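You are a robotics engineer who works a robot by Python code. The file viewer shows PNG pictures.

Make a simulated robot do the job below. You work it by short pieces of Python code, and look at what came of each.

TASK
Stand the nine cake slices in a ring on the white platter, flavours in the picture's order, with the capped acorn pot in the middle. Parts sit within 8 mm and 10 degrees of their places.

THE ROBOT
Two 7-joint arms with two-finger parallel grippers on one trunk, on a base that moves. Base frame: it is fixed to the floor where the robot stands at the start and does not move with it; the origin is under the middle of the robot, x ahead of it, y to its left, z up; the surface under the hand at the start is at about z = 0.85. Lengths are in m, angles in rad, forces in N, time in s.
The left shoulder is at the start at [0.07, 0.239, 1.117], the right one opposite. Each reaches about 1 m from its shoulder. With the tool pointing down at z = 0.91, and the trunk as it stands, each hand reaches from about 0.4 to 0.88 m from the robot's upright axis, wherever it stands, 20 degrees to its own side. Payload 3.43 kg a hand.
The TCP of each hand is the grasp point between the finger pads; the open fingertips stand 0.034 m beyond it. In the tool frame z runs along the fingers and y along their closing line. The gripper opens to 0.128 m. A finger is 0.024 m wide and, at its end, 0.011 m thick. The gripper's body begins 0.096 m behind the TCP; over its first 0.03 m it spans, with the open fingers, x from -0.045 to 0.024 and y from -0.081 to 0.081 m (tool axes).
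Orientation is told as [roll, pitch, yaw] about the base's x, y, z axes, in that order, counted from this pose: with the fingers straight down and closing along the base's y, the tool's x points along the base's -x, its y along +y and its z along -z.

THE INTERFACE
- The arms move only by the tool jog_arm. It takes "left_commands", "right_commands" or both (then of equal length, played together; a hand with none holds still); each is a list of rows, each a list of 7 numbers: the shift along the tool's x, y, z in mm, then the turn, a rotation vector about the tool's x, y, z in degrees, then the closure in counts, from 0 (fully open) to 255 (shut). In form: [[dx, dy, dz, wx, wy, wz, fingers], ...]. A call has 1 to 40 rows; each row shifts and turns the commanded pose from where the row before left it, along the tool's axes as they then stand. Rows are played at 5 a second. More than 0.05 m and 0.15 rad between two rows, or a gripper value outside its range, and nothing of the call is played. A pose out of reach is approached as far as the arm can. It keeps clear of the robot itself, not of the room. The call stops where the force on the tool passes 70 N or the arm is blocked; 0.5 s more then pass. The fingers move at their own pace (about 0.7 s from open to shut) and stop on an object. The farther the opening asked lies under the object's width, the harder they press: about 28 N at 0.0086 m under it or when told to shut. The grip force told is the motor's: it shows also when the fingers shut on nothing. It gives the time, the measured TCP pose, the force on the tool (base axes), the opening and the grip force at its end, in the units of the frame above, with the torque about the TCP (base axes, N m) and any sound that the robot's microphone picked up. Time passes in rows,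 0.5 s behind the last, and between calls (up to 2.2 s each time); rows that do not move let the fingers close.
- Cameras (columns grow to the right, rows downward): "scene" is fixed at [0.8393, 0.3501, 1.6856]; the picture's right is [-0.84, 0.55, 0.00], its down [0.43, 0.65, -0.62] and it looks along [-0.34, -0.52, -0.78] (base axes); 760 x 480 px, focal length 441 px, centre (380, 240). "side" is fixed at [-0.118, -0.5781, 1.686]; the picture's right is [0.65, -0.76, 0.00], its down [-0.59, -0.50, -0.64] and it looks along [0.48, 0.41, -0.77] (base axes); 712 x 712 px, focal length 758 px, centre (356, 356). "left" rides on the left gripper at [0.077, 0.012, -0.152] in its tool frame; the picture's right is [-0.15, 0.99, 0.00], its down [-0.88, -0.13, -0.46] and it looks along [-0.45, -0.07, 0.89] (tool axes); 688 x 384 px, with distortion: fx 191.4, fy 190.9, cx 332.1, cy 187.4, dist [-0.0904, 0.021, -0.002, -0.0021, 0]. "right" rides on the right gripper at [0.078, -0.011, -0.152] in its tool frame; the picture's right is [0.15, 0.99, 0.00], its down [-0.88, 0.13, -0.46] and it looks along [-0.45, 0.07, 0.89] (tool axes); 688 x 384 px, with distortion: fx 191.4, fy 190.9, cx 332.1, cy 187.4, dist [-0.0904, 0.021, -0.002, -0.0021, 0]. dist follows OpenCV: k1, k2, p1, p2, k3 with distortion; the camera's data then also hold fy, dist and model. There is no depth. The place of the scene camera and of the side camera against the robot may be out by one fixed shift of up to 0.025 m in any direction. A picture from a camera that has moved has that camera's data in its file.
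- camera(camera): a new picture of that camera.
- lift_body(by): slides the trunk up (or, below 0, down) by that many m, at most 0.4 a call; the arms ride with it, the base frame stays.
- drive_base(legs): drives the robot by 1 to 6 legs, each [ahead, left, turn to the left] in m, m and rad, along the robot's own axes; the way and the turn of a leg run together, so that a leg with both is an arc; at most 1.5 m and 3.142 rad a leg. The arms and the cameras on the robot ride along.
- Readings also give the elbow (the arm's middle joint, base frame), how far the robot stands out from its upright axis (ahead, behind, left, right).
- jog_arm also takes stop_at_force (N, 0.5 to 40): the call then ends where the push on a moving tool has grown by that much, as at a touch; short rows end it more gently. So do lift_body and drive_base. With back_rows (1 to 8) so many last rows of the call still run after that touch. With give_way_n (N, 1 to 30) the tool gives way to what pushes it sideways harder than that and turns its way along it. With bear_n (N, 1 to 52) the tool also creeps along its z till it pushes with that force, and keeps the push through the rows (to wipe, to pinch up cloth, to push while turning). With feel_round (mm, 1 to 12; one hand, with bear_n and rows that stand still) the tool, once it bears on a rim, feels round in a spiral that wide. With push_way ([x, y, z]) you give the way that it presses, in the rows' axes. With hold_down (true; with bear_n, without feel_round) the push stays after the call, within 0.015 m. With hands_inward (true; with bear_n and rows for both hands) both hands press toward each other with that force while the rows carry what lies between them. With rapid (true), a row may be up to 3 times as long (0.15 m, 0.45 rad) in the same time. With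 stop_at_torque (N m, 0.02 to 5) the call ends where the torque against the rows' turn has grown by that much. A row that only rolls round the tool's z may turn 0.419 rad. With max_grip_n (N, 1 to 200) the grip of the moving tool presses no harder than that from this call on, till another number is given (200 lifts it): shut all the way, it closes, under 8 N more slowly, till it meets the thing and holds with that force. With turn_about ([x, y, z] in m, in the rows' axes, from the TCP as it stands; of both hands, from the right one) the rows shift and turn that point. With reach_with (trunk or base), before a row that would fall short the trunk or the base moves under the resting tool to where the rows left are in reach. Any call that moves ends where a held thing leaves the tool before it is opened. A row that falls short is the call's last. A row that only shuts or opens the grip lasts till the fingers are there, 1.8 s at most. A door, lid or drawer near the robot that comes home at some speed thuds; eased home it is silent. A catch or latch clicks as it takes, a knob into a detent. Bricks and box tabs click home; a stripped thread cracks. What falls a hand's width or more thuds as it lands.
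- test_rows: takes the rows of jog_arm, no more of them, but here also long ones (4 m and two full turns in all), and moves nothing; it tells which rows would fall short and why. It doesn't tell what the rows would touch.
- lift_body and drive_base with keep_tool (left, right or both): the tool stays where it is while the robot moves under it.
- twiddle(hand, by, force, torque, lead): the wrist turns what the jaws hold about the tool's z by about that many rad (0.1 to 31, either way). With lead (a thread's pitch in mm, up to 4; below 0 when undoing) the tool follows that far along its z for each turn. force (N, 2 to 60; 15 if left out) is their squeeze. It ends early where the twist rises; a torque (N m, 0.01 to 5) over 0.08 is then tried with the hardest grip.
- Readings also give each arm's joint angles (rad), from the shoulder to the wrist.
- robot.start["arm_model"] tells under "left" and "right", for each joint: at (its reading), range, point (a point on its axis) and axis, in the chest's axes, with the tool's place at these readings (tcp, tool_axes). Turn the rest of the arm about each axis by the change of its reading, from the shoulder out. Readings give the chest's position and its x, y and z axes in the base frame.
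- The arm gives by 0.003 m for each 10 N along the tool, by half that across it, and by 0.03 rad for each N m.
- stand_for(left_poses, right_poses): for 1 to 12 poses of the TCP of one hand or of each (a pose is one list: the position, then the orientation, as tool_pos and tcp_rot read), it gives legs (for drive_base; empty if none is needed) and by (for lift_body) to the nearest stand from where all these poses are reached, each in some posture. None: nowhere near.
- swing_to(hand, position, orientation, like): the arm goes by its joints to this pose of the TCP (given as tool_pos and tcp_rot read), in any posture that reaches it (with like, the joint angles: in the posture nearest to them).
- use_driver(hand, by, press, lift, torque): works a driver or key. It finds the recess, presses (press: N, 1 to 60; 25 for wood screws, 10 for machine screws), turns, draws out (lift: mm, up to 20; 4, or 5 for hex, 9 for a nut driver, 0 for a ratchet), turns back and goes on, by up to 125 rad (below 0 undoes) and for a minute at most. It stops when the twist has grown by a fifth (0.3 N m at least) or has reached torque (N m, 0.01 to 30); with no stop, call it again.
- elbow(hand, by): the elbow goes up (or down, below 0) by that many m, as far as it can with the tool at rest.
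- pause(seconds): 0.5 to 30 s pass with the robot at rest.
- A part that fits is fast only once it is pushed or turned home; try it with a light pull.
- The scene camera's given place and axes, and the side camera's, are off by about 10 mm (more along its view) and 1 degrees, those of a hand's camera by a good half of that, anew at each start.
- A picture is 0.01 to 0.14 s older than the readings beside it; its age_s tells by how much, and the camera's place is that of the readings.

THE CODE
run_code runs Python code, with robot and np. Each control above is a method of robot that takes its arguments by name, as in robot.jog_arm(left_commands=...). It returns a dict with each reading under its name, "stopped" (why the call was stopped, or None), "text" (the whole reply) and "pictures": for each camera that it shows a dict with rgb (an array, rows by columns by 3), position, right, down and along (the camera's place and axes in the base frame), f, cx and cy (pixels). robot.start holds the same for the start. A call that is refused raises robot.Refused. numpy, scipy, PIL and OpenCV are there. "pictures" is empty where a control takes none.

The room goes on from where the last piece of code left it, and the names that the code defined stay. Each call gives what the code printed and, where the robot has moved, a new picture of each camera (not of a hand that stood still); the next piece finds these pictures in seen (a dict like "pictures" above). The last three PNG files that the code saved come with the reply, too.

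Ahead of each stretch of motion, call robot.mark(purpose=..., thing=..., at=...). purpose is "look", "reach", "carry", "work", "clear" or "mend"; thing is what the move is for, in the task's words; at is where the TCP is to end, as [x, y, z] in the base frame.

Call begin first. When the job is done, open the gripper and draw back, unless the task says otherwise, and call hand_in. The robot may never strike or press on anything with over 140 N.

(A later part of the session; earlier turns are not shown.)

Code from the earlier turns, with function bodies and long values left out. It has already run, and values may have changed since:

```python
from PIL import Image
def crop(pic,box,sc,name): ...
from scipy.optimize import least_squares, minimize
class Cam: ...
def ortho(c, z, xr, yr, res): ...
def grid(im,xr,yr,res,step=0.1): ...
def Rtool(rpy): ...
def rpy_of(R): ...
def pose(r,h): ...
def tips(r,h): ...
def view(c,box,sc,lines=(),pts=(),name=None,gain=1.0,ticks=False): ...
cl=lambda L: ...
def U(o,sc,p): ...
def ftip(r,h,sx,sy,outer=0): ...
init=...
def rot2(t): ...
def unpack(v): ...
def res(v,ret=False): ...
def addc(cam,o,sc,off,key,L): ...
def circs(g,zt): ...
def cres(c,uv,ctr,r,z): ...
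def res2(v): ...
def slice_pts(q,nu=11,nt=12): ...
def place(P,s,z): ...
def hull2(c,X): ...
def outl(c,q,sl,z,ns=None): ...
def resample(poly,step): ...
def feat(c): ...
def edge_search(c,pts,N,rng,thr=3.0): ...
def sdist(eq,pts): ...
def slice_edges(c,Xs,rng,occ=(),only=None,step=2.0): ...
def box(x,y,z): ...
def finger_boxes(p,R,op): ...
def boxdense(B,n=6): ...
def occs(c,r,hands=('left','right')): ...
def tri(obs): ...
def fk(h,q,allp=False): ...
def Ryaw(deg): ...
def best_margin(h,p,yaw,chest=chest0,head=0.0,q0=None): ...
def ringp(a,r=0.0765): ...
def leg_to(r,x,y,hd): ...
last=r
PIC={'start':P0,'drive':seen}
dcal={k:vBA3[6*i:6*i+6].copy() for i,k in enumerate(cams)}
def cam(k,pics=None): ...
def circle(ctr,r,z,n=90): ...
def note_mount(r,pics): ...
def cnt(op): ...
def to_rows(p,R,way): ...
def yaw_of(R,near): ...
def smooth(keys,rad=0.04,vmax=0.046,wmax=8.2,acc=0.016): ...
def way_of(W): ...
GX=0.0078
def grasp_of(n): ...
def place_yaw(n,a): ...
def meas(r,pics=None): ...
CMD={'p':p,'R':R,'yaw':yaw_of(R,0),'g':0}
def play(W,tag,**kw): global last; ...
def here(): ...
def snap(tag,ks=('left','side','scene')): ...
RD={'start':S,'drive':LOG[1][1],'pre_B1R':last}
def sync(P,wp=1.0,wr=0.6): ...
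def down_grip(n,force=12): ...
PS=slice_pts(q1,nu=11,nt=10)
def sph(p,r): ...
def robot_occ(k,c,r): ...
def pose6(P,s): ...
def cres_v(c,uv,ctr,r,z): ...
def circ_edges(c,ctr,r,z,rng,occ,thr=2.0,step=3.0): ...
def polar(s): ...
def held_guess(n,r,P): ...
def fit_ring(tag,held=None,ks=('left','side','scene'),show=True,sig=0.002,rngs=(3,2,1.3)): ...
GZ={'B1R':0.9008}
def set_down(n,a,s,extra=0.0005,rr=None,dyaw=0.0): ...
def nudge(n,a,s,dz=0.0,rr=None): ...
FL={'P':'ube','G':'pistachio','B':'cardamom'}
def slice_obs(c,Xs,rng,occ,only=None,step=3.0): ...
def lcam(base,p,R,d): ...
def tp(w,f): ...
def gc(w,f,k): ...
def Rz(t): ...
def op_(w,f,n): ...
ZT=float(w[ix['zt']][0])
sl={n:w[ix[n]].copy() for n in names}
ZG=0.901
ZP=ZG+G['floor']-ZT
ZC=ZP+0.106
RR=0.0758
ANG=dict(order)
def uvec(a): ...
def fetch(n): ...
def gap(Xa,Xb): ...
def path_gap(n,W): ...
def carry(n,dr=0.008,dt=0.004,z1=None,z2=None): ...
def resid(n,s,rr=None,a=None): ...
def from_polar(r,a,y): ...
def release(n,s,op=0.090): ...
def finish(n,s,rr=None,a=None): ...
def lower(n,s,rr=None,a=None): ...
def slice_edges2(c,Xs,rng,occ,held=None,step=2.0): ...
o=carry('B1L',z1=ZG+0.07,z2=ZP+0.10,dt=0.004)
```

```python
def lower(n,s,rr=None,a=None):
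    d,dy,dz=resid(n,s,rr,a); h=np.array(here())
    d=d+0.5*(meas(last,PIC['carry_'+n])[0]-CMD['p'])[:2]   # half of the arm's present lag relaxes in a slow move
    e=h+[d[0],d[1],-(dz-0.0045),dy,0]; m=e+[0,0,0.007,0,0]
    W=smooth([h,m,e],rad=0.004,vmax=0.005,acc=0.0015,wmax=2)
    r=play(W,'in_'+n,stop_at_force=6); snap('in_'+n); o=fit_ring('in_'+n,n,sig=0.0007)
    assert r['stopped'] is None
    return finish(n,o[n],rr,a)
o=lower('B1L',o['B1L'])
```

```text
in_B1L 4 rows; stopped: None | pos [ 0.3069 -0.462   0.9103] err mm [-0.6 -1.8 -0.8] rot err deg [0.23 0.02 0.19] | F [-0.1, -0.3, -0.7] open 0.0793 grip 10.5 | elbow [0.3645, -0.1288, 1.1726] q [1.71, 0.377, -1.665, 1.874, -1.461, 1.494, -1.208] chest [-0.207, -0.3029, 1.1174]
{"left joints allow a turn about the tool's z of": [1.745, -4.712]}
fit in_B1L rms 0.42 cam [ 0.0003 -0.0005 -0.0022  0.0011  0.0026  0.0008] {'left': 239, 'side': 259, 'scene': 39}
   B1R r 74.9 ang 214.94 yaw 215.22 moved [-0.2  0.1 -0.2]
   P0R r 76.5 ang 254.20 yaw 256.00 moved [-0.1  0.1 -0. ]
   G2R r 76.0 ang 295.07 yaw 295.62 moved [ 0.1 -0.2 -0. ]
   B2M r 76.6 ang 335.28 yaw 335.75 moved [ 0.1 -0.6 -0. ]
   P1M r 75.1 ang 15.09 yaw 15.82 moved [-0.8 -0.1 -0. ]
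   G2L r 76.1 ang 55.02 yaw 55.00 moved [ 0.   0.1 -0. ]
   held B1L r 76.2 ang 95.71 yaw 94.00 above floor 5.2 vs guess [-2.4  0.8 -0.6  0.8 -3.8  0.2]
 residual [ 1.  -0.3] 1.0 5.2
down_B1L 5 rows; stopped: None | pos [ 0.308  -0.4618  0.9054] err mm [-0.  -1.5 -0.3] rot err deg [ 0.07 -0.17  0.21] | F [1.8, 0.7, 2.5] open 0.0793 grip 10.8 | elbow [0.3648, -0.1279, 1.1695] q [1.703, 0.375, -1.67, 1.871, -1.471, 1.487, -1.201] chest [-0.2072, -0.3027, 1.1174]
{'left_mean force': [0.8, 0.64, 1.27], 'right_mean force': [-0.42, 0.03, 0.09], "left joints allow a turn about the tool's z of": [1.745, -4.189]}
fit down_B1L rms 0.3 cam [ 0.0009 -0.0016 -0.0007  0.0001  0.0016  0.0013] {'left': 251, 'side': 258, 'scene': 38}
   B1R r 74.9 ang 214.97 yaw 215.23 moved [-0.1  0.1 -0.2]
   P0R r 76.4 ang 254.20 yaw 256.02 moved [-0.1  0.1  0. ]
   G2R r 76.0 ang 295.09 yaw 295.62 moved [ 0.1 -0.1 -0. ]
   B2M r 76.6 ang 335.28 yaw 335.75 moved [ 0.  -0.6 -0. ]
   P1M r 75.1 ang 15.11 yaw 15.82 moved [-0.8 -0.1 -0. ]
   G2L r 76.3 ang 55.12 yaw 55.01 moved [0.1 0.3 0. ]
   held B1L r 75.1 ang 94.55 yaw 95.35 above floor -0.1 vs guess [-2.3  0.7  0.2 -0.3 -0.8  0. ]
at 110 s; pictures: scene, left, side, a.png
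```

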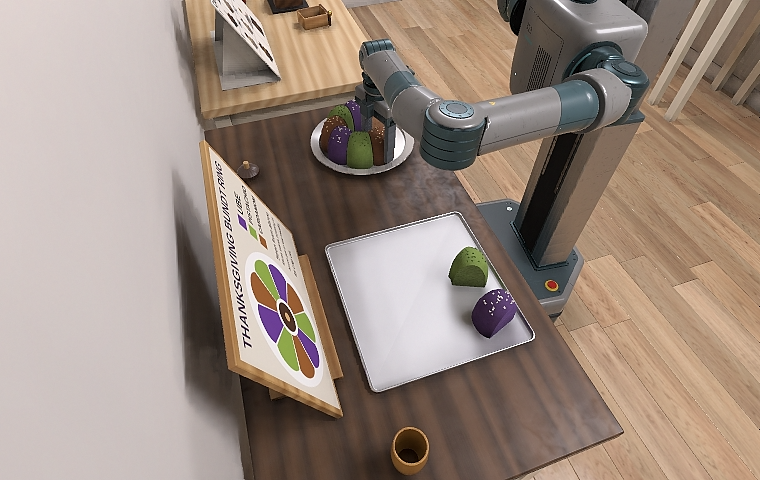

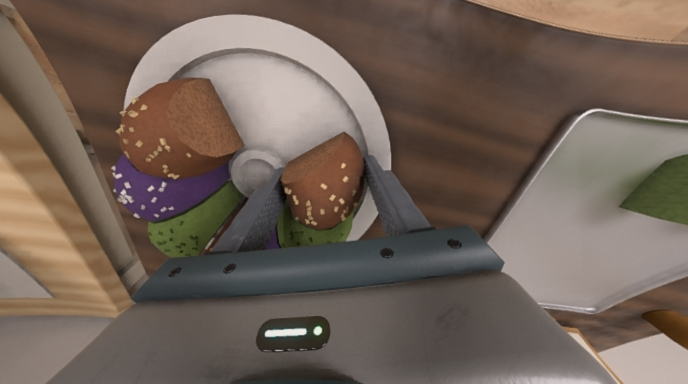

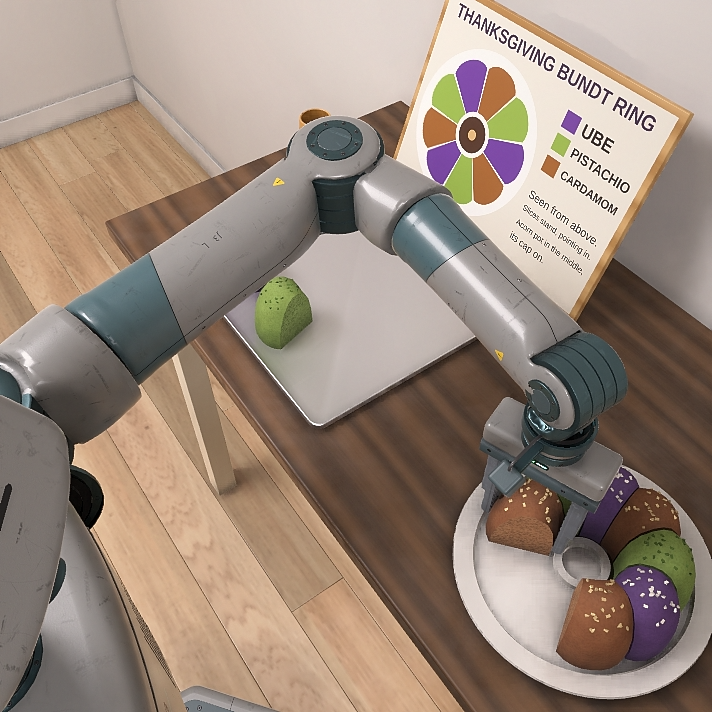

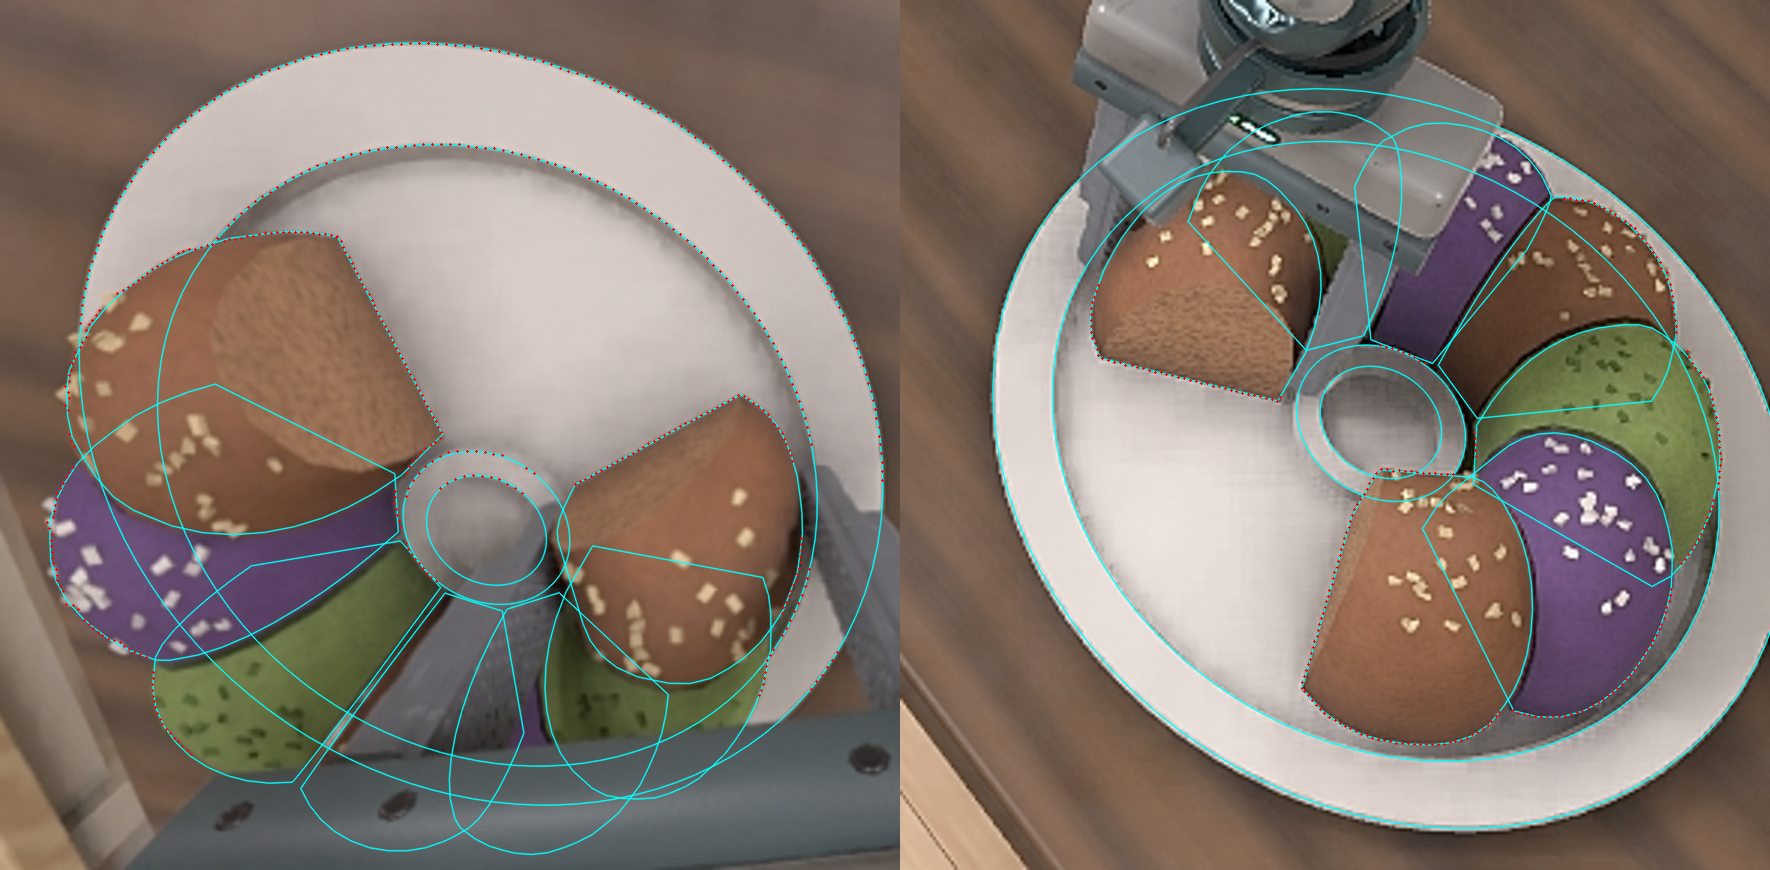

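```python
ims=[]
for n in ['B1R','B2M','B1L','P0R','G2R','P1M']:
    c=cam('left',PIC['grip_'+n]); bx=(268,150,308,190) if n[0]=='B' else (342,135,382,175)
    ims.append(view(c,bx,11,gain=1.6))
Image.fromarray(np.vstack([np.hstack(ims[:3]),np.hstack(ims[3:])])).save('b.png')
c=cam('side',PIC['down_P1M']); a=view(c,(565,490,625,550),10,gain=1.4); c=cam('side',PIC['carry_P1M']); b=view(c,(565,475,625,535),10,gain=1.4)
Image.fromarray(np.hstack([a,b])).save('c.png')
def inhand(n,tag):
    P=PIC[tag]; base=Cam(P['left']); feat(base); R=Ryaw(0); c=lcam(base,np.zeros(3),R,dcal['left'])
    fake={'left_tool_pos':np.zeros(3),'left_tcp_rot':np.zeros(3),'left_opening':RD[tag]['left_opening']}; oc=robot_occ('left',c,fake)
    th=-np.pi/2*init[n][2]; v0=np.r_[-rot2(th)@[GX,0],th,-(GZ[n]-ZT),0,0]; v=v0.copy(); sg=np.array([.003,.001,.02,.001,.003,.003])
    for rng in (3,2,1.2):
        e=slice_edges2(c,{n:pose6(PS,v)},rng,oc,step=1.5)[n]
        v=least_squares(lambda v:np.r_[(v-v0)/sg*2,sdist(hull2(c,pose6(PS,v))[1],e)/0.6],v,loss='soft_l1',x_scale=sg).x
    d=v-v0; return np.round([-d[0]*1000,d[1]*1000,np.degrees(d[2]),d[3]*1000],1)
for n in GZ:
    p,R=meas(RD['grip_'+n],PIC['grip_'+n]); print(n,inhand(n,'grip_'+n),'expected tool x',round((np.r_[grasp_of(n)[0],p[2]]-p)@R[:,0]*1000,1))
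```

```text
B1R [-1.3  0.2  0.5  0.5] expected tool x -0.7
P0R [ 2.  -0.3 -0.1  1.3] expected tool x 0.8
G2R [ 1.1 -0.4 -0.1  2.6] expected tool x 0.2
B2M [1.9 0.1 0.3 0.3] expected tool x 0.1
P1M [ 3.4 -0.3 -0.1  1. ] expected tool x 1.2
G2L [ 2.4 -0.4 -0.3  2.1] expected tool x 0.9
B1L [1.6 0.1 0.4 0.3] expected tool x -0.3
at 110 s; pictures: b.png, c.png
```

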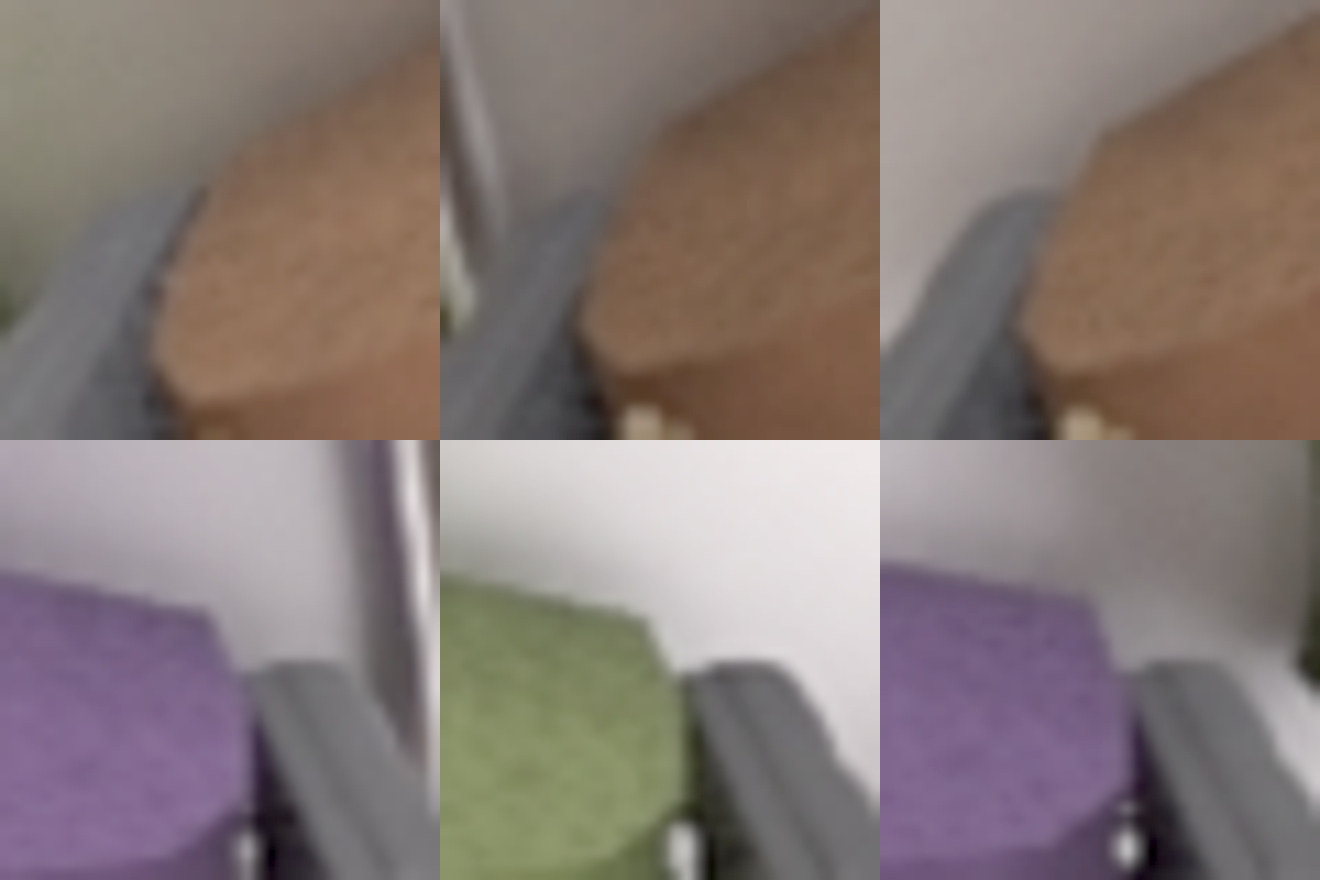

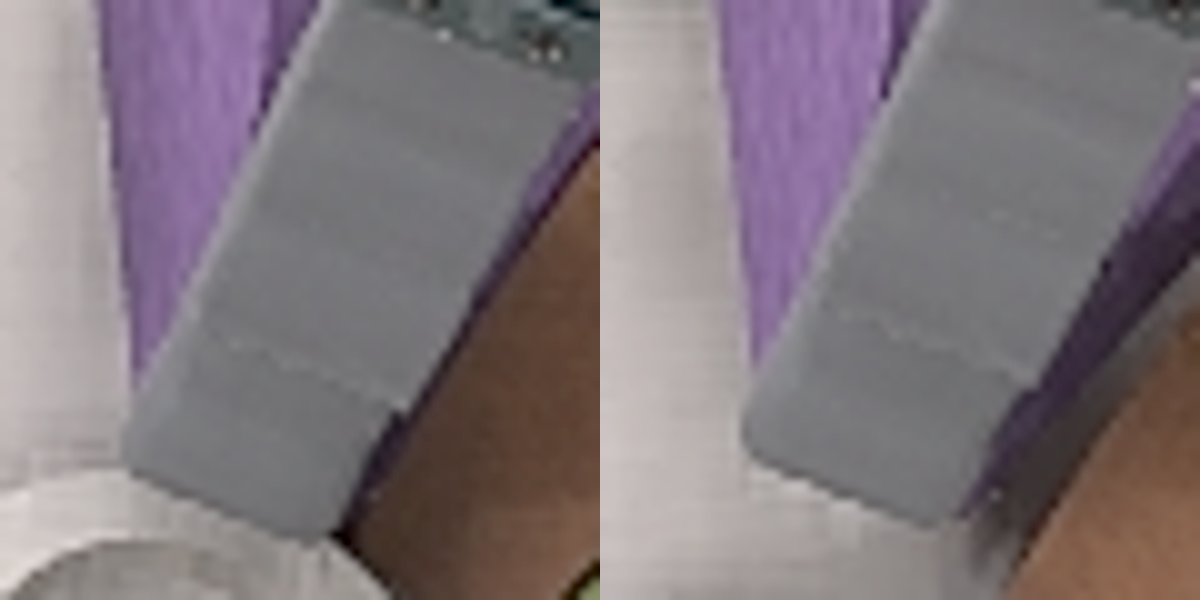

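```python
def grasp_of(n):
    s=sl[n]; gy=(np.degrees(s[2])-90)%180
    return s[:2]+rot2(s[2])@[GX,0]+0.0014*uvec(gy+180), gy
def carry(n,dr=0.008,dt=0.004,z1=None,z2=None,zend=0.018,mingap=4.5):
    a=ANG[n]; t=ringp(a,RR); ty=place_yaw(n,a); h=here(); t2=t+dr*uvec(a)+dt*uvec(a+90)
    W=smooth([h,[h[0],h[1],z1 or ZC,h[3],255],[*t2,z2 or ZC,ty,255],[*t2,ZP+zend,ty,255]],rad=0.025,acc=0.007)
    pg=path_gap(n,W); print('gaps',pg); assert min(pg.values())>mingap
    tr=robot.test_rows(left_commands=to_rows(CMD['p'],CMD['R'],way_of(W)))['text']; assert tr.startswith('every row is in reach'),tr
    robot.mark(purpose='carry',thing=FL[n[0]]+' cake slice',at=[*map(float,t),float(ZP)])
    r=play(W,'carry_'+n); snap('carry_'+n); return fit_ring('carry_'+n,n,sig=0.0005)
release('B1L',o['B1L'])
CMD['p']=CMD['p']+[-0.0004,-0.0003,-0.0003]
fetch('P0L'); print(inhand('P0L','grip_P0L')); o=carry('P0L',dt=0.005,z2=ZC+0.003)
```

```text
rel_B1L 7 rows; stopped: None | pos [ 0.3079 -0.4625  0.9957] err mm [-0.1 -2.2  1.7] rot err deg [ 0.18 -0.04  0.21] | F [0.7, 0.7, -0.2] open 0.0906 grip 0.0 | elbow [0.3577, -0.1263, 1.2198] q [1.827, 0.374, -1.592, 1.826, -1.323, 1.583, -1.234] chest [-0.2072, -0.3029, 1.117]
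{"left joints allow a turn about the tool's z of": [1.745, -4.887]}
fit rel_B1L rms 0.27 cam [ 0.0006  0.0004  0.0003 -0.0016 -0.0004 -0.0004] {'left': 228, 'side': 325, 'scene': 65}
   B1R r 74.9 ang 214.98 yaw 215.22 moved [-0.1  0.1 -0.2]
   P0R r 76.5 ang 254.24 yaw 255.95 moved [-0.1  0.  -0.1]
   G2R r 75.9 ang 295.18 yaw 295.65 moved [ 0.2 -0.   0. ]
   B2M r 76.5 ang 335.19 yaw 335.78 moved [-0.2 -0.6  0. ]
   P1M r 75.1 ang 15.09 yaw 15.78 moved [-0.8 -0.1 -0.1]
   G2L r 76.6 ang 54.69 yaw 54.94 moved [ 0.7  0.2 -0.1]
   B1L r 75.3 ang 94.56 yaw 95.61 moved [0.  0.1 0.3]
grip_P0L 21 rows; stopped: None | pos [0.3855 0.0835 0.9007] err mm [-1.3  0.6 -0.3] rot err deg [-0.04  0.31 -0.08] | F [0.1, 0.1, -0.4] open 0.0791 grip 11.4 | elbow [0.1193, 0.2874, 1.1165] q [1.744, 1.588, -1.681, 1.981, -1.546, 1.63, -1.054] chest [-0.2074, -0.2996, 1.1175]
{'left_mean force': [0.16, 0.18, -0.06], 'right_mean force': [0.04, 0.02, 0.11], "left joints allow a turn about the tool's z of": [1.92, -4.014]}
[-0.8 -0.4 -0.5  0.6]
gaps {'G0M': 28.5, 'B1L': 8.7, 'B1R': 30.5, 'G2L': 35.7, 'P0R': 50.1, 'P1M': 51.9}
carry_P0L 27 rows; stopped: None | pos [ 0.2498 -0.481   0.9252] err mm [ 0.2 -0.3 -0. ] rot err deg [ 0.08 -0.16 -0.06] | F [0.3, -0.2, -1.6] open 0.0791 grip 10.9 | elbow [0.3473, -0.1633, 1.2333] q [1.866, 0.279, -1.794, 1.957, -1.358, 1.339, 2.772] chest [-0.2072, -0.3019, 1.1178]
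{"left joints allow a turn about the tool's z of": [5.76, -0.873]}
fit carry_P0L rms 0.33 cam [ 0.0004 -0.0002 -0.0005 -0.0008  0.0026 -0.0038] {'left': 330, 'side': 251, 'scene': 77}
   B1R r 74.9 ang 214.98 yaw 215.30 moved [-0.1  0.1 -0.1]
   P0R r 76.5 ang 254.33 yaw 256.00 moved [ 0.  0. -0.]
   G2R r 75.8 ang 294.94 yaw 295.62 moved [-0.2 -0.1 -0. ]
   B2M r 76.8 ang 335.17 yaw 335.76 moved [ 0.2 -0.8  0. ]
   P1M r 76.0 ang 15.48 yaw 15.80 moved [-0.1  0.6 -0. ]
   G2L r 76.5 ang 54.68 yaw 55.05 moved [0.7 0.2 0.1]
   B1L r 75.4 ang 94.62 yaw 95.58 moved [-0.1  0.1 -0. ]
   held P0L r 84.9 ang 139.84 yaw 134.72 above floor 18.1 vs guess [-1.7 -0.9 -0.1  0.3  0.2 -0.1]
at 125 s; pictures: scene, left, side, a.png
```

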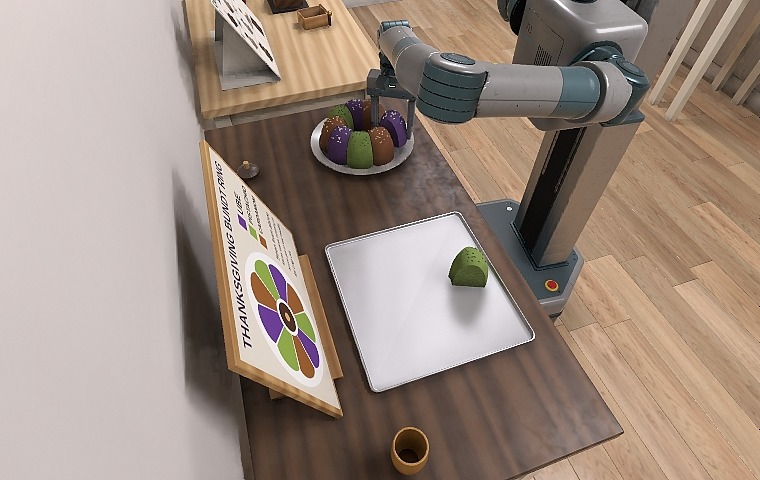

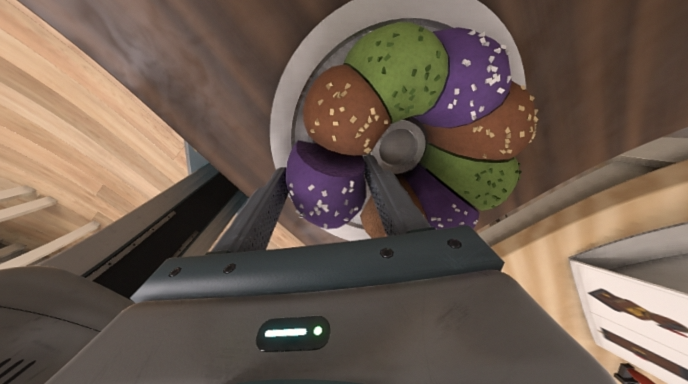

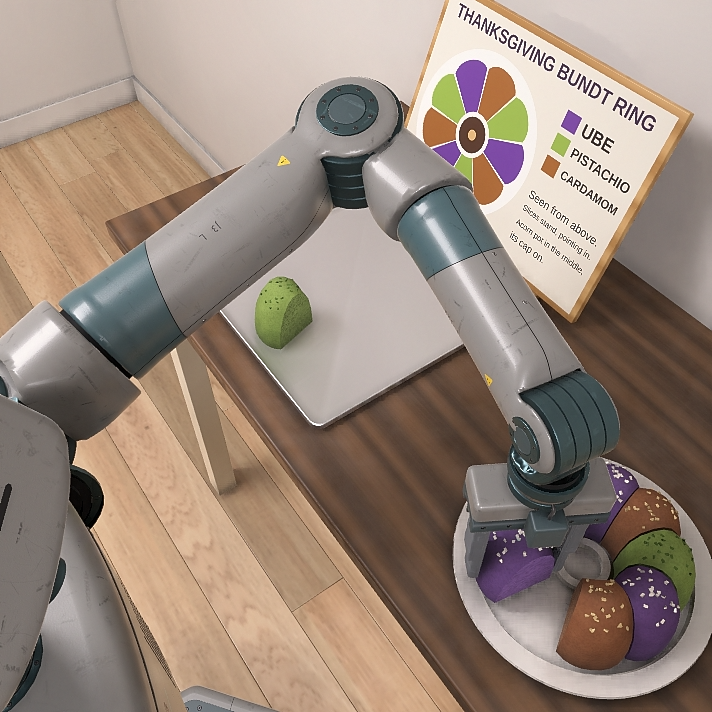

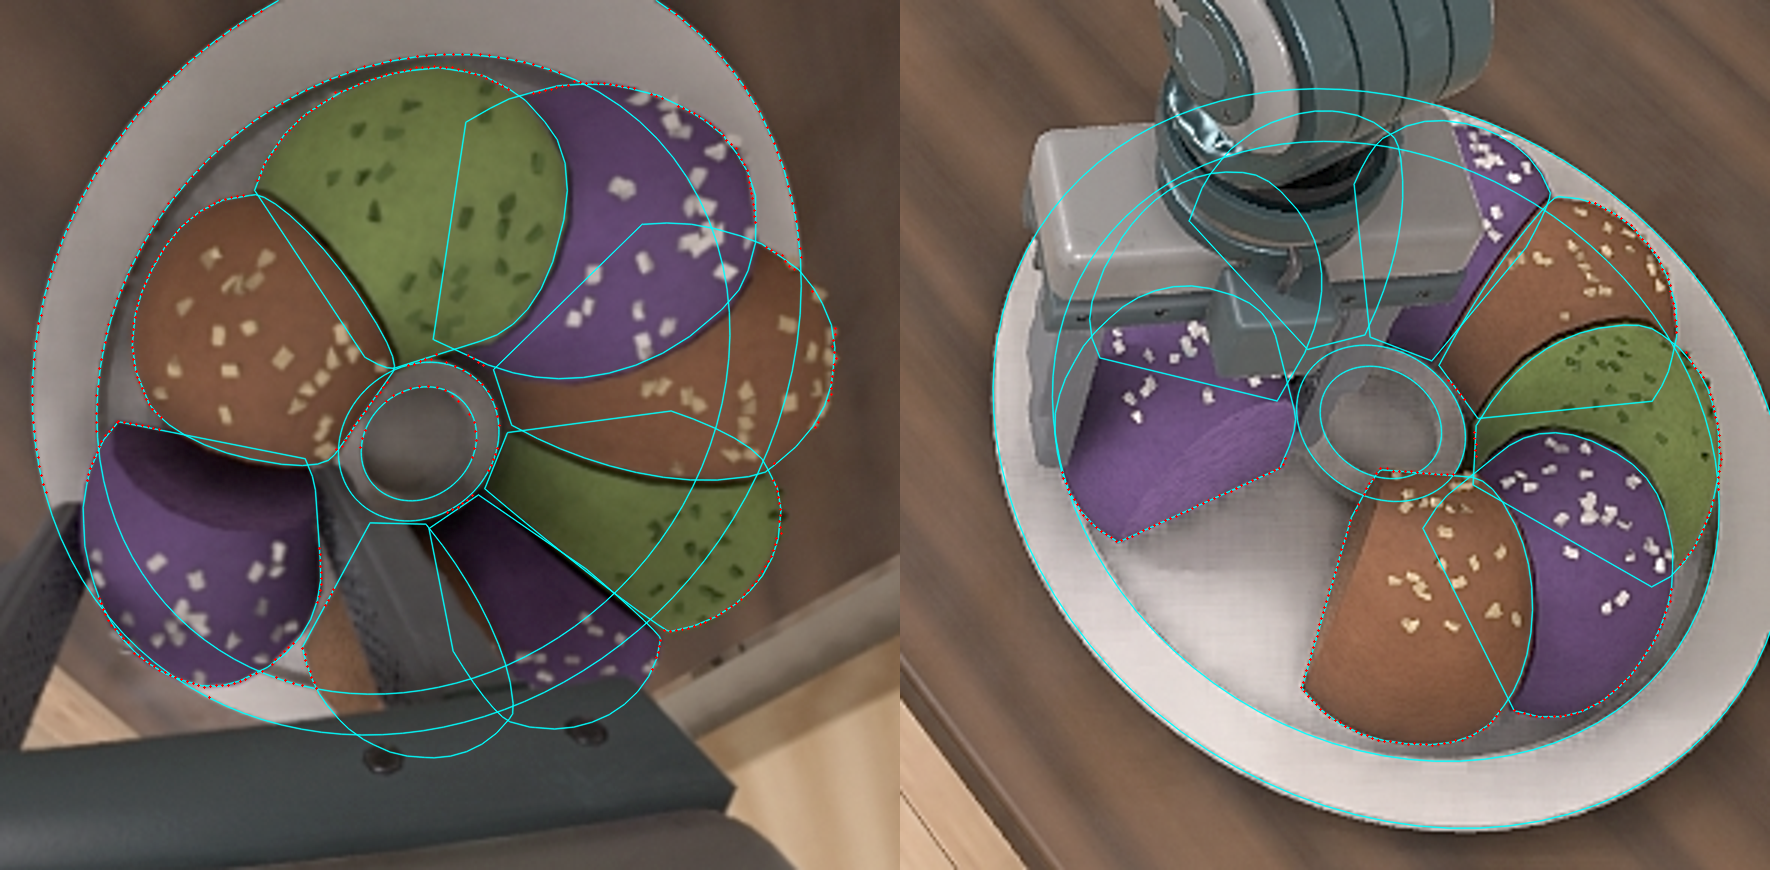

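```python
o=lower('P0L',o['P0L'],rr=0.076,a=134.8)
```

```text
in_P0L 4 rows; stopped: None | pos [ 0.2602 -0.483   0.9117] err mm [-0.5 -1.3  0.1] rot err deg [ 0.08 -0.16 -0.14] | F [0.3, 0.9, -1.7] open 0.0791 grip 10.9 | elbow [0.3519, -0.1627, 1.2235] q [1.843, 0.284, -1.81, 1.934, -1.382, 1.332, 2.745] chest [-0.2072, -0.302, 1.1178]
{"left joints allow a turn about the tool's z of": [5.76, -0.873]}
fit in_P0L rms 0.46 cam [-0.0006 -0.0013 -0.0016  0.0032 -0.0002 -0.0017] {'left': 289, 'side': 250, 'scene': 65}
   B1R r 74.9 ang 214.95 yaw 215.21 moved [-0.1  0.2 -0.2]
   P0R r 76.6 ang 254.23 yaw 256.00 moved [-0.1 -0.   0. ]
   G2R r 75.8 ang 294.73 yaw 295.62 moved [-0.4 -0.2 -0. ]
   B2M r 77.1 ang 335.96 yaw 335.73 moved [ 0.9  0.1 -0. ]
   P1M r 76.3 ang 15.65 yaw 15.86 moved [0.1 0.9 0. ]
   G2L r 79.0 ang 52.72 yaw 57.37 moved [4.5 0.4 2.4]
   B1L r 75.4 ang 94.47 yaw 95.41 moved [ 0.1  0.1 -0.2]
   held P0L r 76.0 ang 134.47 yaw 135.08 above floor 5.5 vs guess [-0.9  1.2  0.2  0.8  0.2  0.1]
 residual [-0.3 -0.3] -0.28 5.5
down_P0L 5 rows; stopped: None | pos [ 0.2596 -0.483   0.9084] err mm [-0.9 -1.2  2.6] rot err deg [ 0.08 -0.16  0.  ] | F [0.4, -0.4, -0.9] open 0.0791 grip 11.1 | elbow [0.354, -0.164, 1.221] q [1.836, 0.281, -1.815, 1.934, -1.391, 1.326, 2.747] chest [-0.2072, -0.302, 1.1178]
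{'left_mean force': [0.0, -0.33, -1.36], 'right_mean force': [-0.15, -0.05, 0.36], "left joints allow a turn about the tool's z of": [5.76, -0.873]}
fit down_P0L rms 0.32 cam [-0.0006 -0.0011 -0.0014 -0.0004  0.0007 -0.0034] {'left': 333, 'side': 250, 'scene': 63}
   B1R r 74.9 ang 214.96 yaw 215.20 moved [-0.1  0.1 -0.2]
   P0R r 76.6 ang 254.23 yaw 255.99 moved [-0.1 -0.1 -0. ]
   G2R r 75.8 ang 294.84 yaw 295.61 moved [-0.3 -0.1 -0. ]
   B2M r 76.9 ang 335.52 yaw 335.69 moved [ 0.4 -0.4 -0.1]
   P1M r 76.1 ang 15.47 yaw 15.84 moved [0.  0.7 0. ]
   G2L r 76.5 ang 54.50 yaw 55.25 moved [0.9 0.  0.3]
   B1L r 75.5 ang 94.57 yaw 95.52 moved [-0.   0.2 -0.1]
   held P0L r 75.7 ang 134.69 yaw 135.09 above floor 0.2 vs guess [-0.9  0.6  0.3 -0.1 -0.   0.2]
at 127 s; pictures: scene, left, side, a.png
```

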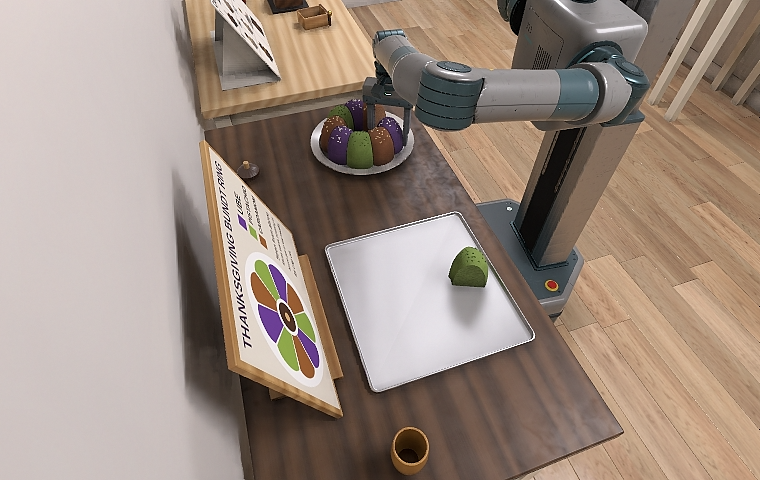

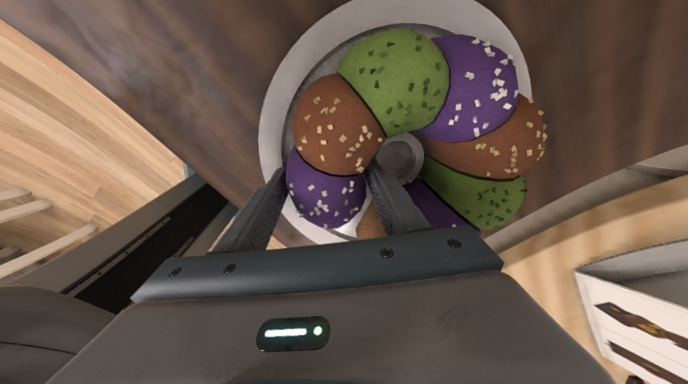

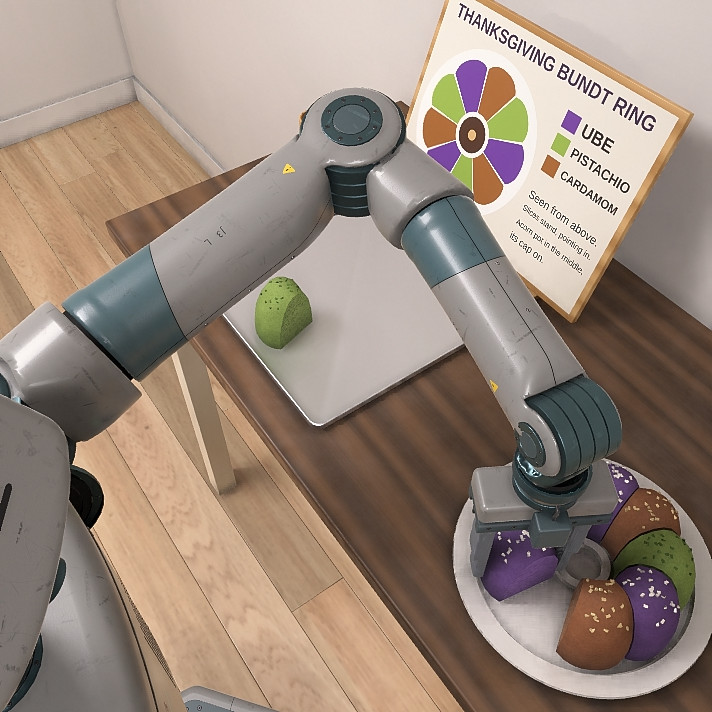

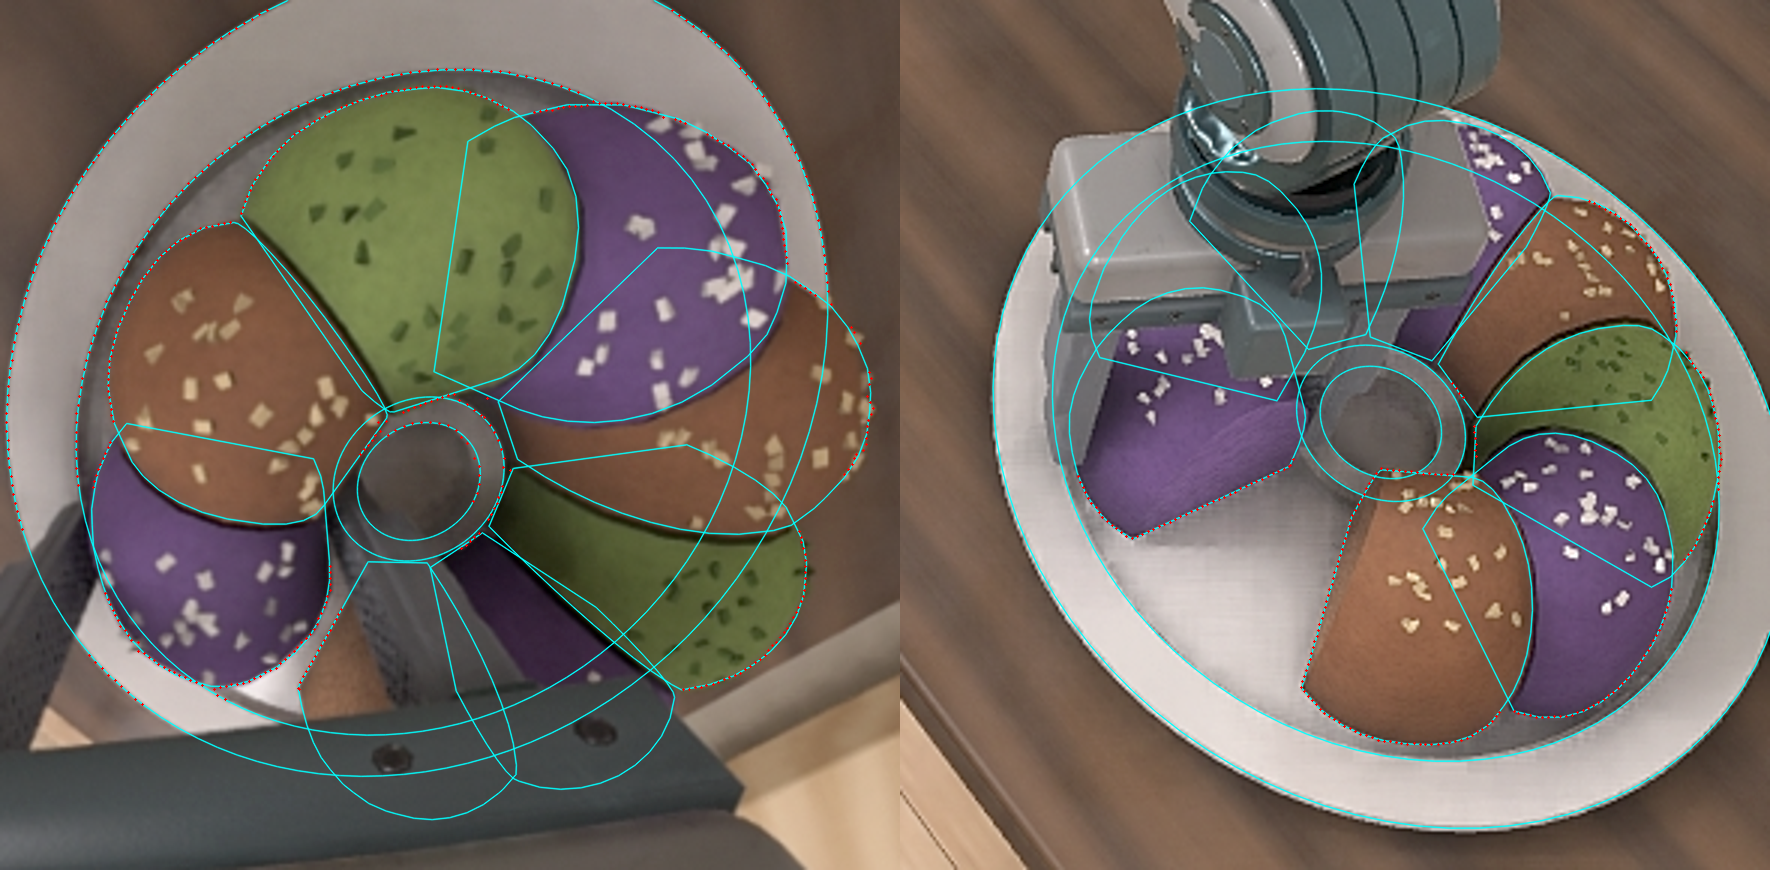

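```python
h=np.array(here())+[0,0,-0.0013,0,0]; r=play(np.array([h,h,h]),'seat_P0L')
release('P0L',o['P0L'])
ANG['G0M']=174.8
fetch('G0M'); print(inhand('G0M','grip_G0M')); o=carry('G0M',dr=0.018,dt=0.0,z1=ZG+0.08,z2=ZC+0.008,zend=0.019)
```

```text
seat_P0L 3 rows; stopped: None | pos [ 0.2596 -0.4829  0.9083] err mm [-0.9 -1.1  3.8] rot err deg [-0.08 -0.16  0.  ] | F [-0.9, -0.6, 4.0] open 0.0791 grip 11.1 | elbow [0.3552, -0.1632, 1.2217] q [1.834, 0.283, -1.815, 1.934, -1.393, 1.325, 2.749] chest [-0.2077, -0.3018, 1.1179]
{'left_mean force': [-0.1, -0.11, 3.46], 'right_mean force': [-0.24, 0.0, -0.13], "left joints allow a turn about the tool's z of": [5.76, -0.698]}
rel_P0L 7 rows; stopped: None | pos [ 0.261  -0.4831  0.9942] err mm [ 0.5 -1.3  0.2] rot err deg [ 0.16 -0.08  0.  ] | F [0.3, -0.4, 0.3] open 0.0901 grip 0.1 | elbow [0.3397, -0.1541, 1.2673] q [1.946, 0.295, -1.717, 1.892, -1.241, 1.431, 2.697] chest [-0.2073, -0.302, 1.1178]
{"left joints allow a turn about the tool's z of": [5.76, -0.349]}
fit rel_P0L rms 0.26 cam [ 0.0002 -0.0002 -0.0007  0.002  -0.0005 -0.001 ] {'left': 277, 'side': 283, 'scene': 82}
   B1R r 74.9 ang 214.98 yaw 215.22 moved [-0.1  0.1 -0.2]
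   P0R r 76.5 ang 254.18 yaw 255.99 moved [-0.2  0.  -0. ]
   G2R r 75.9 ang 295.10 yaw 295.69 moved [ 0.1 -0.1  0.1]
   B2M r 76.7 ang 335.75 yaw 335.76 moved [ 0.4 -0.   0. ]
   P1M r 76.1 ang 14.81 yaw 15.74 moved [ 0.2 -0.2 -0.1]
   G2L r 76.3 ang 54.41 yaw 55.04 moved [ 0.8 -0.2  0. ]
   B1L r 75.3 ang 94.55 yaw 95.60 moved [ 0. -0. -0.]
   P0L r 75.3 ang 134.46 yaw 135.04 moved [ 0.5 -0.  -0.1]
grip_G0M 27 rows; stopped: None | pos [ 0.3613 -0.0266  0.9006] err mm [ 1.6 -0.6 -0.4] rot err deg [0.11 0.33 0.3 ] | F [0.6, 0.0, 0.2] open 0.0794 grip 11.0 | elbow [0.1753, 0.2577, 1.1249] q [1.616, 1.433, -1.564, 2.159, -1.532, 1.613, -0.789] chest [-0.2082, -0.3006, 1.1184]
{'left_mean force': [0.18, -0.09, -0.08], 'right_mean force': [0.06, -0.16, 0.04], "left joints allow a turn about the tool's z of": [2.094, -3.665]}
[0.4 0.2 0.2 0.7]
gaps {'B1L': 28.4, 'P0L': 8.8, 'B1R': 8.4, 'P0R': 40.8}
carry_G0M 19 rows; stopped: None | pos [ 0.2186 -0.528   0.9259] err mm [-0.3  0.1 -0.3] rot err deg [0.25 0.21 0.23] | F [-0.1, 0.0, -1.3] open 0.0794 grip 11.0 | elbow [0.3487, -0.2127, 1.1881] q [1.745, 0.169, -1.644, 1.885, -1.419, 1.477, 0.412] chest [-0.2089, -0.304, 1.1177]
{"left joints allow a turn about the tool's z of": [3.316, -2.618]}
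fit carry_G0M rms 0.3 cam [ 0.001  -0.0012 -0.0009  0.0012  0.0002 -0.0008] {'left': 298, 'side': 197, 'scene': 65}
   B1R r 74.8 ang 214.97 yaw 215.21 moved [-0.   0.2 -0.2]
   P0R r 76.6 ang 254.38 yaw 255.90 moved [ 0.1 -0.2 -0.1]
   G2R r 76.0 ang 294.99 yaw 295.65 moved [-0.  -0.2  0. ]
   B2M r 76.3 ang 335.60 yaw 335.77 moved [-0.1 -0.1  0. ]
   P1M r 76.0 ang 14.84 yaw 15.83 moved [ 0.2 -0.2 -0. ]
   G2L r 76.0 ang 55.00 yaw 55.00 moved [ 0.  0. -0.]
   B1L r 75.4 ang 94.43 yaw 95.62 moved [0.2 0.2 0. ]
   P0L r 75.4 ang 134.46 yaw 135.04 moved [-0.  0. -0.]
   held G0M r 95.0 ang 174.79 yaw 175.39 above floor 19.2 vs guess [-1.2 -0.3  0.4 -0.1  0.3 -0.3]
at 143 s; pictures: scene, left, side, a.png
```

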